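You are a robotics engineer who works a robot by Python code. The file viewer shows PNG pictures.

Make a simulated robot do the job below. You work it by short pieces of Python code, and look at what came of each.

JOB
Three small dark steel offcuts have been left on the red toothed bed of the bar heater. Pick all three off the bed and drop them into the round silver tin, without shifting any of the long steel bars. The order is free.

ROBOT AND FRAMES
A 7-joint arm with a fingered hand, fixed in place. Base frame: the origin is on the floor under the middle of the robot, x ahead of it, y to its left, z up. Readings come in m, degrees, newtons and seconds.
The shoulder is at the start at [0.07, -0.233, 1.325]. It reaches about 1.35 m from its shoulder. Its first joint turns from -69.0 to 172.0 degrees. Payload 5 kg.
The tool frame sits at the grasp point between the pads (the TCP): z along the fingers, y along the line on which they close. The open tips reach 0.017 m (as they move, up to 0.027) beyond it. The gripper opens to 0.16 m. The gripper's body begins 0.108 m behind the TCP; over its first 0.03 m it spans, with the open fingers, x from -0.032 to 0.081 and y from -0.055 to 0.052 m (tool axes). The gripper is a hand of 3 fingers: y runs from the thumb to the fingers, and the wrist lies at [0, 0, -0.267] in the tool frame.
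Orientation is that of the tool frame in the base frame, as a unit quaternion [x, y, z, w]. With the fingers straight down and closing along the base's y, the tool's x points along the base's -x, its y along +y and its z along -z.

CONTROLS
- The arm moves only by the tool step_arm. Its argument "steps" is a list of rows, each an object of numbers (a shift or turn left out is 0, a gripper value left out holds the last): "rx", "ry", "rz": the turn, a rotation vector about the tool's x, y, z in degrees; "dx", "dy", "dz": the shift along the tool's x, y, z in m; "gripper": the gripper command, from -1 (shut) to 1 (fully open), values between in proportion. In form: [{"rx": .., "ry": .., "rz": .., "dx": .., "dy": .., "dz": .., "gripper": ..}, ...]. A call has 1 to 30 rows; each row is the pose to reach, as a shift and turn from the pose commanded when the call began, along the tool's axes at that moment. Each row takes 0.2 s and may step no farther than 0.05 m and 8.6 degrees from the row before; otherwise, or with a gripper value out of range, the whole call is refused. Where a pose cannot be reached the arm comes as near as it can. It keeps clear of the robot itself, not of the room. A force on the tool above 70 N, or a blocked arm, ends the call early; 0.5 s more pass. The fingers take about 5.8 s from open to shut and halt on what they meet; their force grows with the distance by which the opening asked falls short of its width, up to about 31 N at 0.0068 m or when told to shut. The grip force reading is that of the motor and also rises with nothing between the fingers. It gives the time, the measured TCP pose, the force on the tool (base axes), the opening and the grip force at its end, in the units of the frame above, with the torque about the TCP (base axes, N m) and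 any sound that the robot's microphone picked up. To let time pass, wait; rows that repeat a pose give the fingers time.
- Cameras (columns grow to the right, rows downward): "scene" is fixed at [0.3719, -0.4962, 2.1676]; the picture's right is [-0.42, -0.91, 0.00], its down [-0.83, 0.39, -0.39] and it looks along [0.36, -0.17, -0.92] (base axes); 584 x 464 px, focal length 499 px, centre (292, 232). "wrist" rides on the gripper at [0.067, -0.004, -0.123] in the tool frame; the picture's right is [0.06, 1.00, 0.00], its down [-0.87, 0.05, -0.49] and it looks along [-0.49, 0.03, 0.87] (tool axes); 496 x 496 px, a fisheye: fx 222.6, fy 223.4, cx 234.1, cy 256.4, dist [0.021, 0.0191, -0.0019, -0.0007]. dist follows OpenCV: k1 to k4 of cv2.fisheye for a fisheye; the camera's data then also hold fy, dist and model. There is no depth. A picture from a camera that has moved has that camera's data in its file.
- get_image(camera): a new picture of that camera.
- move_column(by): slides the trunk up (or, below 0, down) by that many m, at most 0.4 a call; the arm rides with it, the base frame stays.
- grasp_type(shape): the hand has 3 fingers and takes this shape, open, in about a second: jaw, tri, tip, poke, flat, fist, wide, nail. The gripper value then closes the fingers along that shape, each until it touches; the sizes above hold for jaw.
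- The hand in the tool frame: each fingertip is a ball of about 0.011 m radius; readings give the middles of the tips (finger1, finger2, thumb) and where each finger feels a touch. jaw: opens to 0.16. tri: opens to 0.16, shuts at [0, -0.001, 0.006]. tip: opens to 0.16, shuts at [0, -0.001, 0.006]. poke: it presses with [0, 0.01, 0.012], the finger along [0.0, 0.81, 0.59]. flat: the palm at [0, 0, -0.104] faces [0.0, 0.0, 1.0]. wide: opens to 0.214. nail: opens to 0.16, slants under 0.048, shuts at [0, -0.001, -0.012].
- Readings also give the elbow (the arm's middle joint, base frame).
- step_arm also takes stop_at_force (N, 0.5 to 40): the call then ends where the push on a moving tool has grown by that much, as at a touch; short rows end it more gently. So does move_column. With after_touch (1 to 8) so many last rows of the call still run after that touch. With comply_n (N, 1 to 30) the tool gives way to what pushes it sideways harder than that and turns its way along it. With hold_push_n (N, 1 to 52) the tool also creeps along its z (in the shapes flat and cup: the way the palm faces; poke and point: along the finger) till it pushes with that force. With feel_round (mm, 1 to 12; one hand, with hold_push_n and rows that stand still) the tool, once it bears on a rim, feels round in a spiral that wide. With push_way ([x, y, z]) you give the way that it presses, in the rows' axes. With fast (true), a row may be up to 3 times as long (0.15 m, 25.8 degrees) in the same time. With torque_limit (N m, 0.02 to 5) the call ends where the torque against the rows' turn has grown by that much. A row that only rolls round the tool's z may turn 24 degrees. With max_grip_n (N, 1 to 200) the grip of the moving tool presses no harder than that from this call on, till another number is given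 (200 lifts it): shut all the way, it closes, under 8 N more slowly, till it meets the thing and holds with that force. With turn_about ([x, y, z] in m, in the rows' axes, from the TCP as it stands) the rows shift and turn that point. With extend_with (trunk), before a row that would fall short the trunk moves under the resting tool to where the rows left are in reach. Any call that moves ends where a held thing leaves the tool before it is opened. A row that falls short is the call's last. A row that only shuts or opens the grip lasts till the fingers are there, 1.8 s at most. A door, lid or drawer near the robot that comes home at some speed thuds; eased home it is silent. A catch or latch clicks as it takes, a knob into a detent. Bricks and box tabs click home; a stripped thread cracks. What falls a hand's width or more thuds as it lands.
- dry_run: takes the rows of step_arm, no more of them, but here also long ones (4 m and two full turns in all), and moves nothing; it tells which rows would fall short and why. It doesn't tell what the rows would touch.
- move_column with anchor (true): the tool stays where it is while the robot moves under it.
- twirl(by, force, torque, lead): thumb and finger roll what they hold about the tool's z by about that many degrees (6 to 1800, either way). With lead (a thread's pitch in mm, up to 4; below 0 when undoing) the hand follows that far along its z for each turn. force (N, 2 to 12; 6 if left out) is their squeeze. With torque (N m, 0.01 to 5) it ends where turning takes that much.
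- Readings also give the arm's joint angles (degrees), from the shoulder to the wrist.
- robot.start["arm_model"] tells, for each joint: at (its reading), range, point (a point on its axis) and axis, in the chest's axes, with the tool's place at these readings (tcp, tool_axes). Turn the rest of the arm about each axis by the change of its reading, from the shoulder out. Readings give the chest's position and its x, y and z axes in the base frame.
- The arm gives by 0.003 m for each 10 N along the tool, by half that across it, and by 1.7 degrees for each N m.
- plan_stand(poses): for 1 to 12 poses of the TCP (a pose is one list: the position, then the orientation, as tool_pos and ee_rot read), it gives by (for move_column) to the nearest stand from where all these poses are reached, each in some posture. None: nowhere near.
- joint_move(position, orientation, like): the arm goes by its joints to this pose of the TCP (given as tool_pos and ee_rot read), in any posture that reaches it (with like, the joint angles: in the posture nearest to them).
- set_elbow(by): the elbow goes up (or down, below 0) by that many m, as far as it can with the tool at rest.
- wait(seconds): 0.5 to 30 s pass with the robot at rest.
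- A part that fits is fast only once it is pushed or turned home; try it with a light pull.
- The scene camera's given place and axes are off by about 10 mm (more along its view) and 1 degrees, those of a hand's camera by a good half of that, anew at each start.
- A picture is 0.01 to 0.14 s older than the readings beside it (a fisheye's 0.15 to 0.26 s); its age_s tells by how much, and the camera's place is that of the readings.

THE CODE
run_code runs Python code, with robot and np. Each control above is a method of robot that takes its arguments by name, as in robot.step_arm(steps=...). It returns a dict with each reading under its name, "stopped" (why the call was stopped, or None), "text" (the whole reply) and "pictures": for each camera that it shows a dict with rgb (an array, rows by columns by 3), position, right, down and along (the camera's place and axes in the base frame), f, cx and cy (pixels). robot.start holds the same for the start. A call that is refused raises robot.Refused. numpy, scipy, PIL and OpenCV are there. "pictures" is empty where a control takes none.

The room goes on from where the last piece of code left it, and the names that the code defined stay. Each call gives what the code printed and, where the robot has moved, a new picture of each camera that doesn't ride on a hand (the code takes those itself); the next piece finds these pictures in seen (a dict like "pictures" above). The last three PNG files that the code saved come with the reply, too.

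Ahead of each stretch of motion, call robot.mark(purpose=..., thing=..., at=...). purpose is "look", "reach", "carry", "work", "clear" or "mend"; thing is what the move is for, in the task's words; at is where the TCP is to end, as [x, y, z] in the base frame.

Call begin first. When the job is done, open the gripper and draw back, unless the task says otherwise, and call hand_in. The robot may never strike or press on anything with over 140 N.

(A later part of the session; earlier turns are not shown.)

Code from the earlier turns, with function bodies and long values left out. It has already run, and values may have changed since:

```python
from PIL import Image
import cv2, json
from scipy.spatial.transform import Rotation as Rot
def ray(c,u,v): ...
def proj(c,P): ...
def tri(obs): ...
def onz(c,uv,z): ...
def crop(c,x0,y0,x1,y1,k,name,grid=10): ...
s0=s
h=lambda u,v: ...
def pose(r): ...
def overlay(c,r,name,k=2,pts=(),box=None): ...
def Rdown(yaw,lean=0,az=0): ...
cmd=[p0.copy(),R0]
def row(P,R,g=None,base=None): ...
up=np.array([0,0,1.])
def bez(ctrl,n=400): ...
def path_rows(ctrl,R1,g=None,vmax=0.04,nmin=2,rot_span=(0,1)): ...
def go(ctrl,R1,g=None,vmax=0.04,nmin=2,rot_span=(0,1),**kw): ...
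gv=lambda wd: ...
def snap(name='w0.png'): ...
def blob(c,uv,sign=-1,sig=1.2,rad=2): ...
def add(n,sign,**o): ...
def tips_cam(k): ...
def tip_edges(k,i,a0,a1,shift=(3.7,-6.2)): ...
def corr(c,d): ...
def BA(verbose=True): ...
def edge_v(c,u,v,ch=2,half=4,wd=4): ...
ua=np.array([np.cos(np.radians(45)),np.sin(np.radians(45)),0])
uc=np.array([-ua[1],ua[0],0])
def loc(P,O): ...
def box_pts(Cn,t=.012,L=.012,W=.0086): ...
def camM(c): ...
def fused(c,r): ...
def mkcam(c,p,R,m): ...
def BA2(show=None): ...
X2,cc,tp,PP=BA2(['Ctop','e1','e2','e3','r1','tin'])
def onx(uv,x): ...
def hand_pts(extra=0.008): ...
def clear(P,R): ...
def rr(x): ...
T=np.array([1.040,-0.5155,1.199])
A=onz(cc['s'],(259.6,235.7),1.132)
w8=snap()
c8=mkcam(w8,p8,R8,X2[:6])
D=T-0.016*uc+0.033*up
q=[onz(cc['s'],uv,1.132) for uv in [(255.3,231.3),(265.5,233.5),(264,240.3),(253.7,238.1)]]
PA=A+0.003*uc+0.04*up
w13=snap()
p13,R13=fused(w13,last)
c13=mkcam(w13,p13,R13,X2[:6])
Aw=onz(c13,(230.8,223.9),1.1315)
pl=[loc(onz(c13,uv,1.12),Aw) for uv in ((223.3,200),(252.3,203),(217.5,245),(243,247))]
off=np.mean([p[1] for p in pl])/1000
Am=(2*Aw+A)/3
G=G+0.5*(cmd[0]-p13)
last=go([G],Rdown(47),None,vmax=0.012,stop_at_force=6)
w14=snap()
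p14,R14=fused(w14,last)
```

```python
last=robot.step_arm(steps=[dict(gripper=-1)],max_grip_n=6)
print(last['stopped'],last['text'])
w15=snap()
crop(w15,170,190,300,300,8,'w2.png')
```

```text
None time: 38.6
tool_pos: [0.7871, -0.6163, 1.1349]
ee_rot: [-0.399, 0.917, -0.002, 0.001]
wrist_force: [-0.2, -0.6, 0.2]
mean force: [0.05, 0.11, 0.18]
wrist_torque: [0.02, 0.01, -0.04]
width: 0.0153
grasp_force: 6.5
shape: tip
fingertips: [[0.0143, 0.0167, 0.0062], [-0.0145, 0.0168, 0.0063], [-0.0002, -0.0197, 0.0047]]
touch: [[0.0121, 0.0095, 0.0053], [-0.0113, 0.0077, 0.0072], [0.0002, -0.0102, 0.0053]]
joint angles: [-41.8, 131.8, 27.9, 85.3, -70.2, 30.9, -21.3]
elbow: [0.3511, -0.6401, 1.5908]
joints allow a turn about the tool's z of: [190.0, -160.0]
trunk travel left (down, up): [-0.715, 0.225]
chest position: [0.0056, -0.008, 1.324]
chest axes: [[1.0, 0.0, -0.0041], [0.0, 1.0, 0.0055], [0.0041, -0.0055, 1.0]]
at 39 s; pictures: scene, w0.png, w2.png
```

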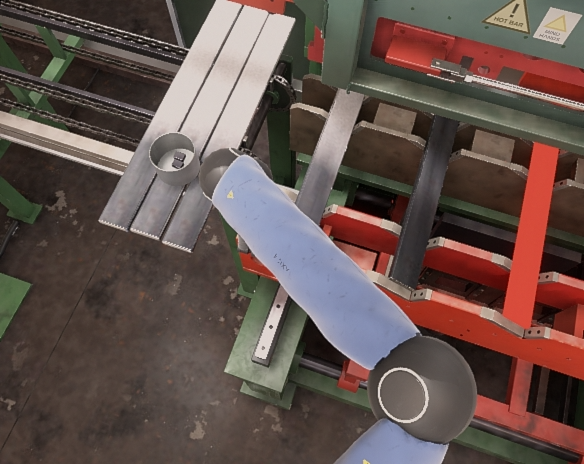

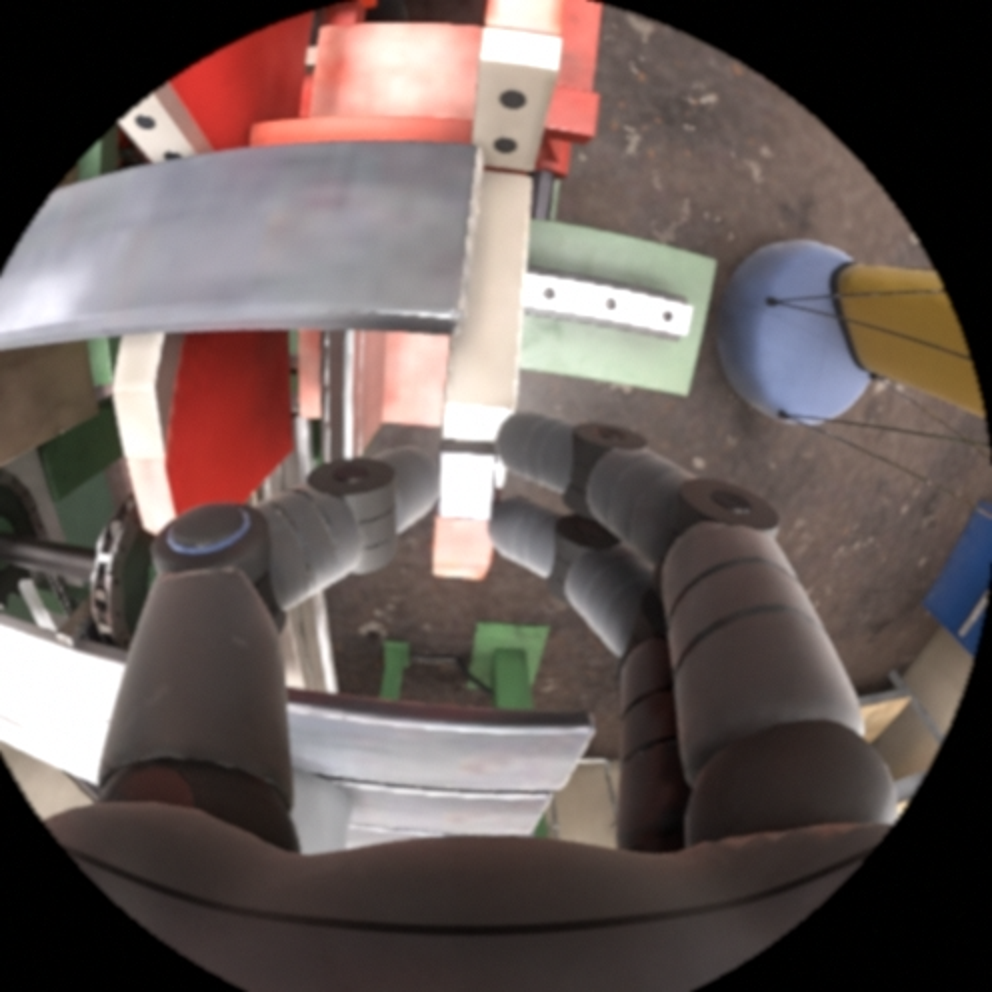

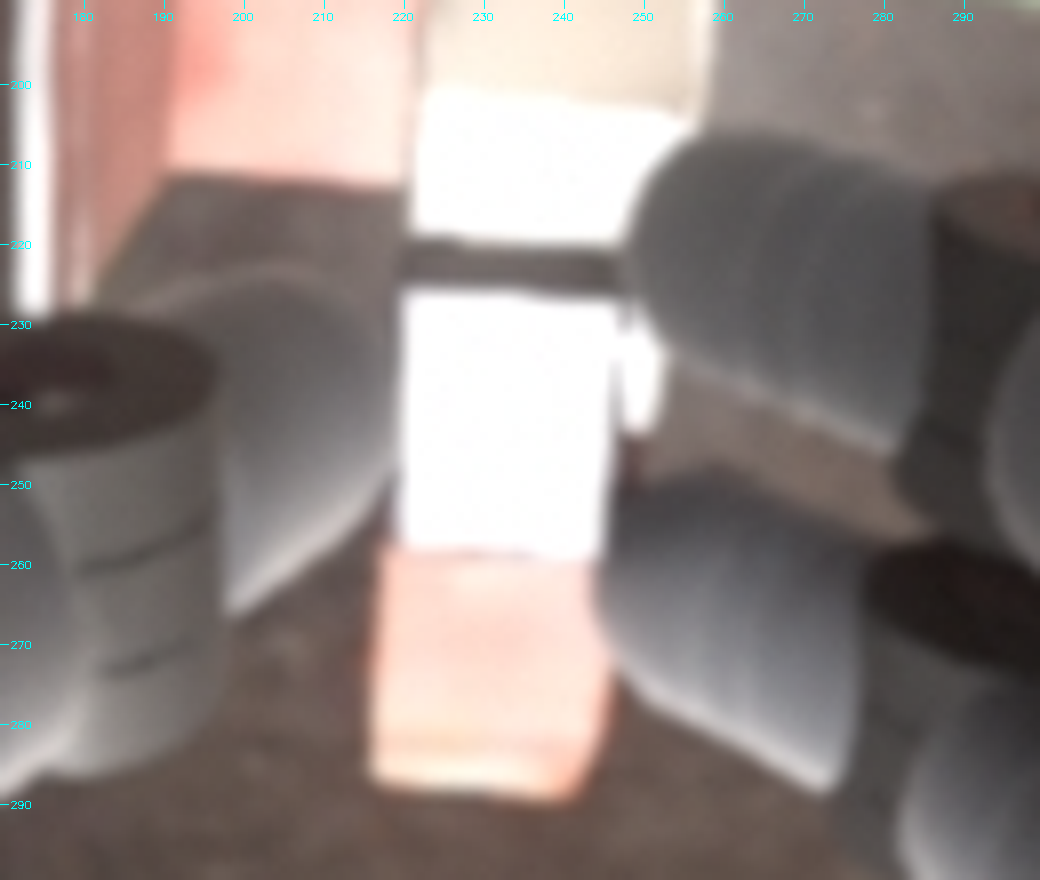

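```python
RT=Rdown(46,16,-16); D=T+0.019*uc-0.003*ua+0.037*up
ctrl=[cmd[0]+0.15*up,D+np.array([-0.10,-0.045,0.08]),D]
rows=path_rows(ctrl,RT,None,0.032,rot_span=(.12,.9))
cl=[round(float(clear(cmd[0]+cmd[1].apply([r['dx'],r['dy'],r['dz']]),cmd[1]*Rot.from_rotvec([r['rx'],r['ry'],r['rz']],degrees=True))),3) for r in rows]
d=robot.dry_run(steps=rows)['text']; print(d,cl)
if d.startswith('every') and min(cl)>0.01:
    robot.mark(purpose='carry',thing='steel offcut (left one)',at=[float(x) for x in D])
    last=go(ctrl,RT,None,vmax=0.032,rot_span=(.12,.9))
    w16=snap()
```

```text
every row is in reach
fingertips at the last pose, as now bent (base frame): [[1.004, -0.503, 1.224], [1.024, -0.481, 1.228], [1.039, -0.517, 1.236]] [0.188, 0.187, 0.186, 0.182, 0.171, 0.154, 0.135, 0.115, 0.094, 0.075, 0.054, 0.035, 0.02, 0.013, 0.011]
15 rows; stopped: None | aim [ 1.0244 -0.5042  1.236 ]
time: 42.0
tool_pos: [1.0263, -0.5031, 1.2361]
ee_rot: [-0.386, 0.912, -0.088, 0.109]
wrist_force: [-0.2, 0.0, 0.5]
wrist_torque: [-0.01, 0.0, 0.01]
width: 0.0148
grasp_force: 5.9
shape: tip
fingertips: [[0.0143, 0.0167, 0.0062], [-0.0145, 0.0168, 0.0063], [-0.0002, -0.0197, 0.0047]]
touch: [[0.0129, 0.0094, 0.0057], [-0.0123, 0.0075, 0.0063], [-0.0009, -0.0103, 0.0048]]
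joint angles: [-58.0, 146.2, 52.7, 58.3, -74.6, 21.7, -23.2]
elbow: [0.4926, -0.5215, 1.5627]
joints allow a turn about the tool's z of: [200.0, -150.0]
trunk travel left (down, up): [-0.715, 0.225]
chest position: [0.0064, -0.0055, 1.3225]
chest axes: [[1.0, -0.0001, -0.0055], [0.0001, 1.0, 0.0046], [0.0055, -0.0046, 1.0]]
at 42 s; pictures: scene, w0.png
```

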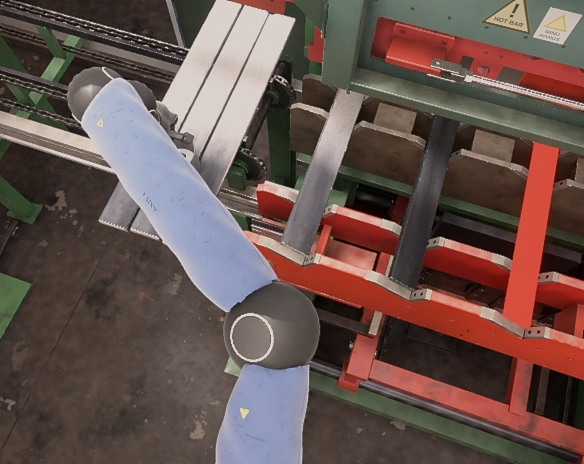

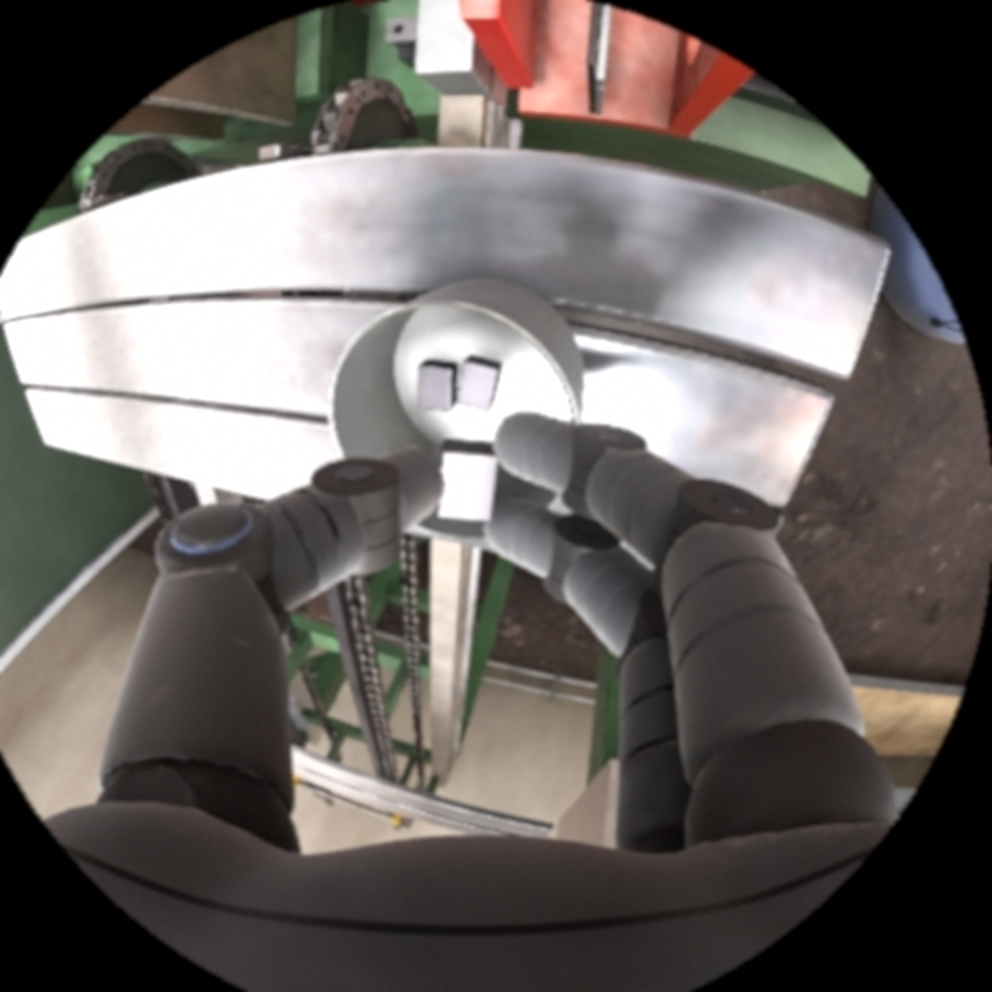

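```python
robot.mark(purpose='clear',thing='steel offcut (left one)',at=[float(x) for x in D])
last=robot.step_arm(steps=[dict(gripper=gv(0.036))]); print(last['stopped'],last['text'])
w17=snap()
H=np.array([0.72,-0.38,1.36]); RH=Rdown(46,8,-16)
ctrl=[cmd[0]+np.array([-0.06,0.02,0.09]),H]
print(robot.dry_run(steps=path_rows(ctrl,RH,1,0.021))['text'])
```

```text
None time: 43.1
tool_pos: [1.0263, -0.503, 1.2365]
ee_rot: [-0.386, 0.912, -0.089, 0.11]
wrist_force: [-0.5, 0.0, 0.3]
mean force: [-0.03, -0.11, -0.1]
wrist_torque: [0.03, 0.0, 0.04]
width: 0.0346
grasp_force: 0.0
shape: tip
fingertips: [[0.0148, 0.0278, 0.0066], [-0.014, 0.0288, 0.0073], [0.0005, -0.03, 0.0054]]
joint angles: [-58.0, 146.2, 52.6, 58.3, -74.5, 21.8, -23.2]
elbow: [0.4926, -0.5215, 1.5627]
joints allow a turn about the tool's z of: [200.0, -150.0]
trunk travel left (down, up): [-0.715, 0.225]
chest position: [0.0062, -0.0055, 1.3225]
chest axes: [[1.0, 0.0, -0.0053], [0.0, 1.0, 0.0046], [0.0053, -0.0046, 1.0]]
every row is in reach
fingertips at the last pose, as now bent (base frame): [[0.69, -0.37, 1.348], [0.711, -0.348, 1.349], [0.741, -0.399, 1.357]]
at 43 s; pictures: scene, w0.png
```

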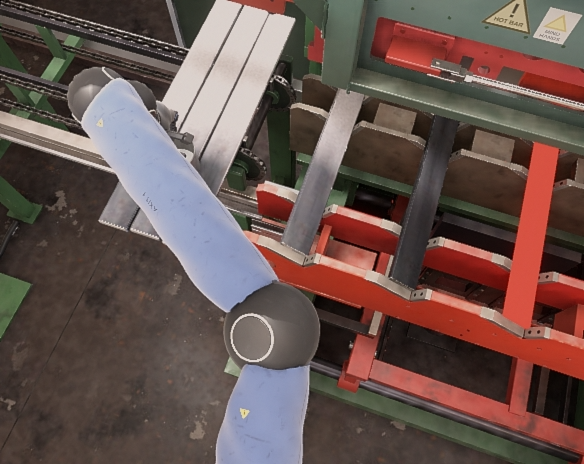

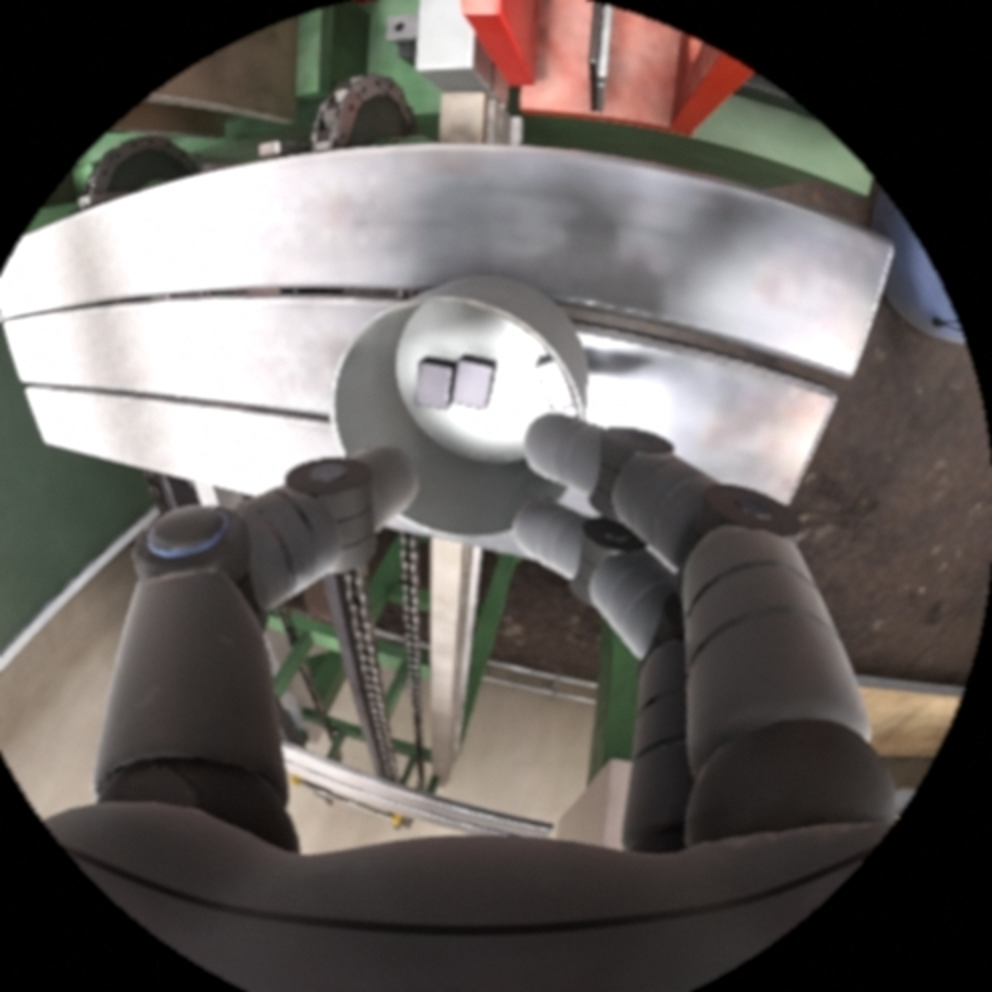

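```python
w18=snap()
crop(w18,185,130,305,245,8,'w2.png')
a=w18['rgb'][130:245,185:305].astype(float)/255
Image.fromarray((a**3*255).astype('uint8')).resize((960,920),Image.BICUBIC).save('w3.png')
```

```text
at 43 s; pictures: w0.png, w2.png, w3.png
```

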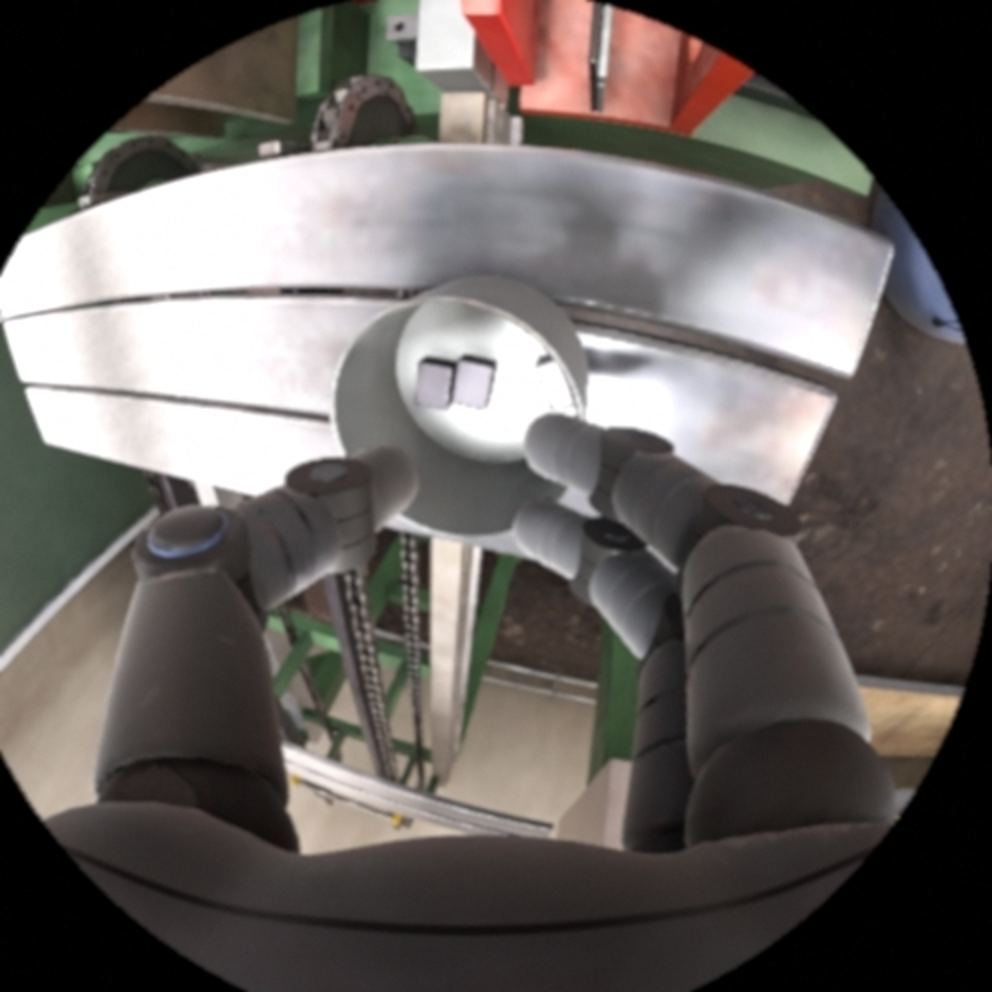

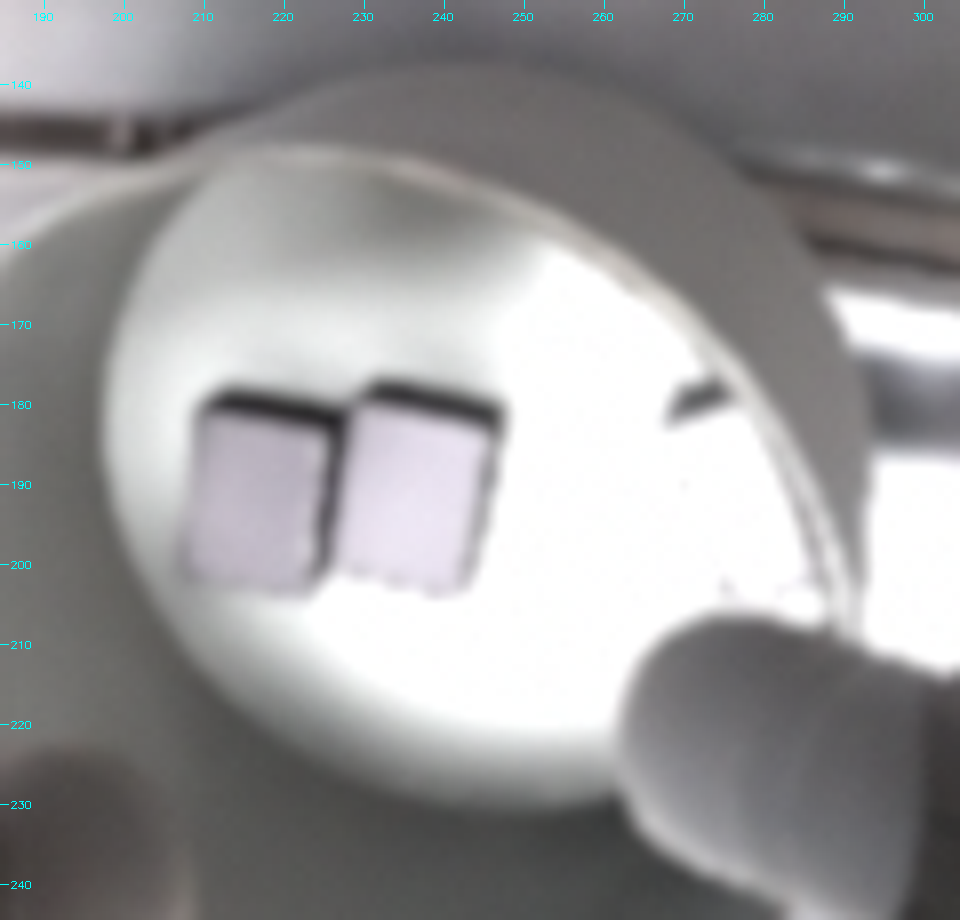

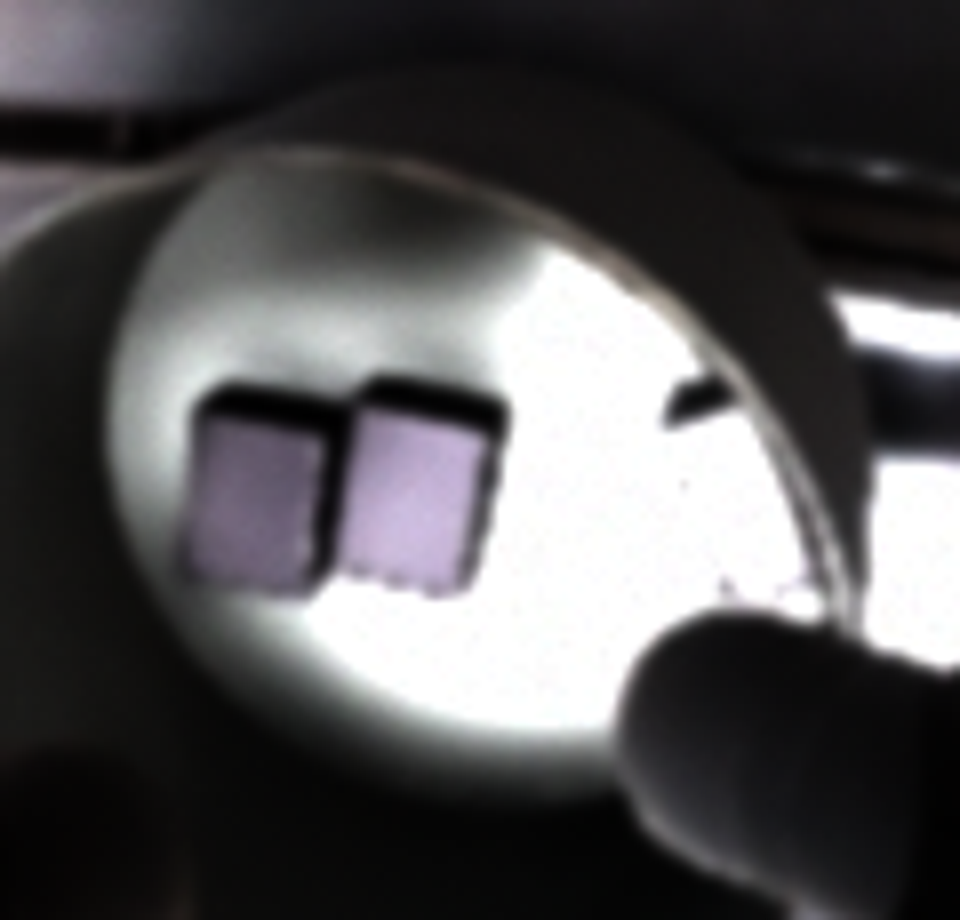

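```python
robot.mark(purpose='clear',thing='round silver tin',at=[float(x) for x in H])
rows=path_rows(ctrl,RH,1,0.021)
for r_ in rows[:2]: r_.pop('gripper')
last=robot.step_arm(steps=rows,max_grip_n=200); print(last['stopped'],last['text'])
s9=robot.get_image(camera='scene')['pictures']['scene']
w19=snap()
crop(s9,135,115,215,200,10,'s2.png')
g0=cv2.cvtColor(s0['rgb'],cv2.COLOR_RGB2GRAY).astype('float32'); g9=cv2.cvtColor(s9['rgb'],cv2.COLOR_RGB2GRAY).astype('float32')
Image.fromarray(np.dstack([g0,g9,g9]).astype('uint8')).resize((1168,928),Image.BICUBIC).save('s1.png')
for n,(x,y) in dict(bar1=(295,247),bar2=(404,283),hot=(517,321),feed1=(113,224),feed2=(145,232),feed3=(178,244),tin=(171,140)).items():
    m=cv2.matchTemplate(g9[y-16:y+17,x-22:x+23],g0[y-11:y+12,x-17:x+18],cv2.TM_CCOEFF_NORMED); _,mx,_,l=cv2.minMaxLoc(m); print(n,l[0]-5,l[1]-5,round(mx,2))
```

```text
None time: 47.6
tool_pos: [0.7209, -0.3779, 1.3574]
ee_rot: [-0.387, 0.919, -0.047, 0.056]
wrist_force: [-0.8, 1.1, 0.3]
wrist_torque: [-0.02, 0.0, -0.01]
width: 0.1593
grasp_force: 0.0
shape: tip
fingertips: [[0.015, 0.0907, 0.0062], [-0.0146, 0.0915, 0.0062], [0.0003, -0.0917, 0.0047]]
joint angles: [-24.8, 140.2, 40.4, 104.5, -75.9, 35.5, 4.2]
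elbow: [0.2838, -0.5756, 1.7195]
joints allow a turn about the tool's z of: [170.0, -180.0]
trunk travel left (down, up): [-0.715, 0.225]
chest position: [0.0048, -0.006, 1.3247]
chest axes: [[1.0, 0.0, -0.0033], [0.0, 1.0, 0.0044], [0.0033, -0.0044, 1.0]]
bar1 0 0 0.99
bar2 0 0 0.95
hot 0 0 0.71
feed1 2 -4 0.55
feed2 0 0 0.44
feed3 0 0 1.0
tin 0 0 0.95
at 48 s; pictures: scene, w0.png, s2.png, s1.png
```

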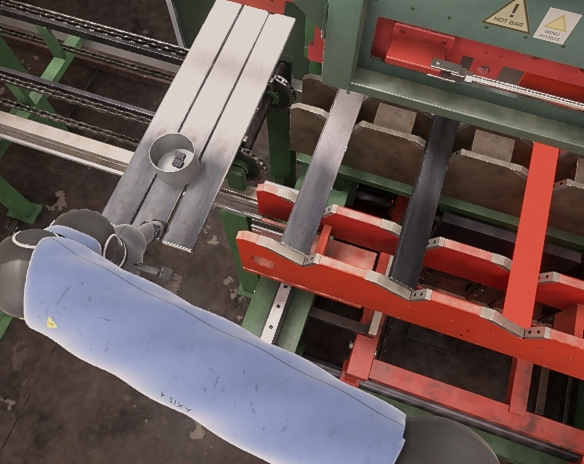

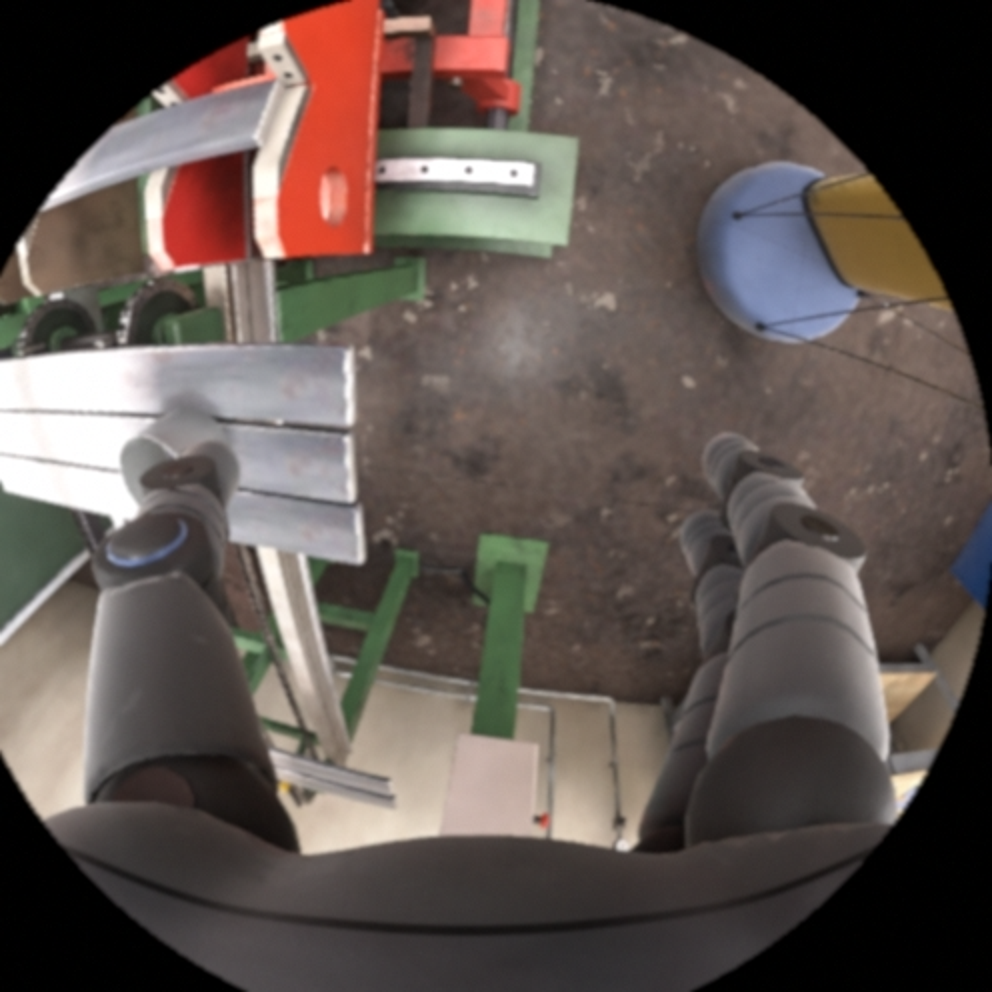

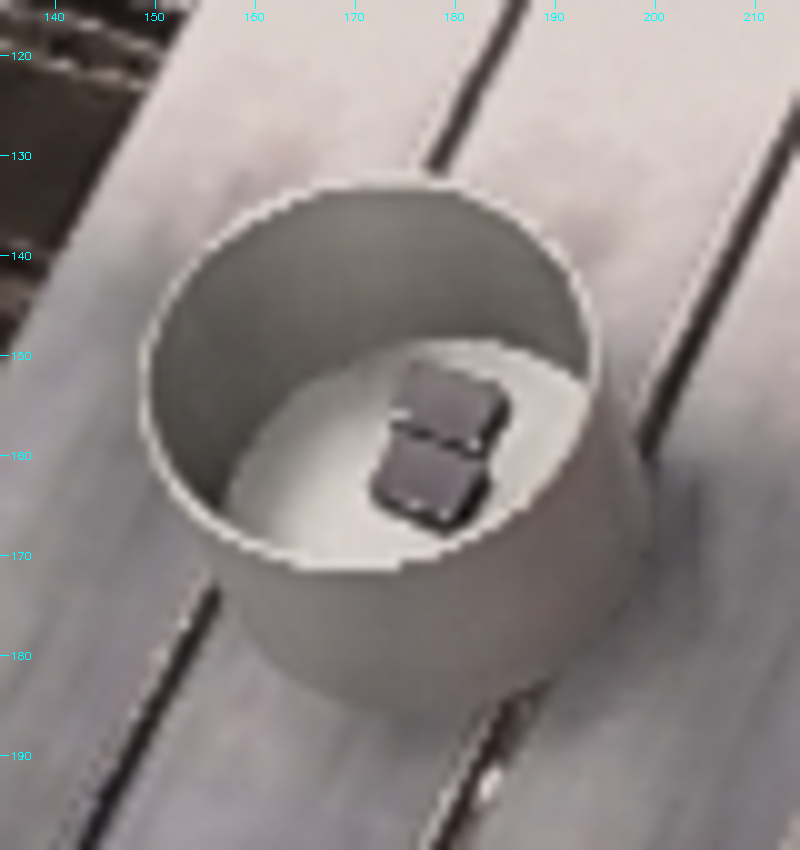

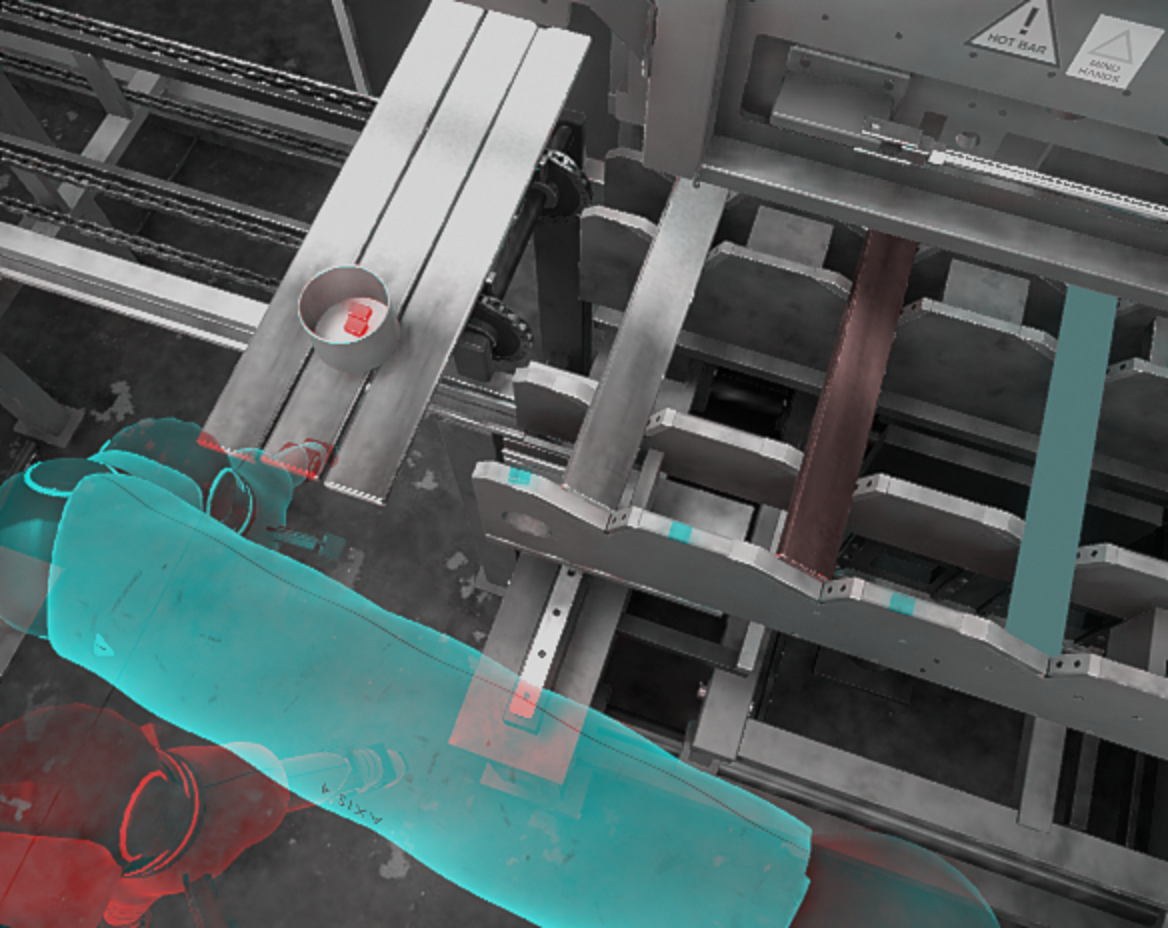

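Request:
hand_in()

```text
Handed in.
```

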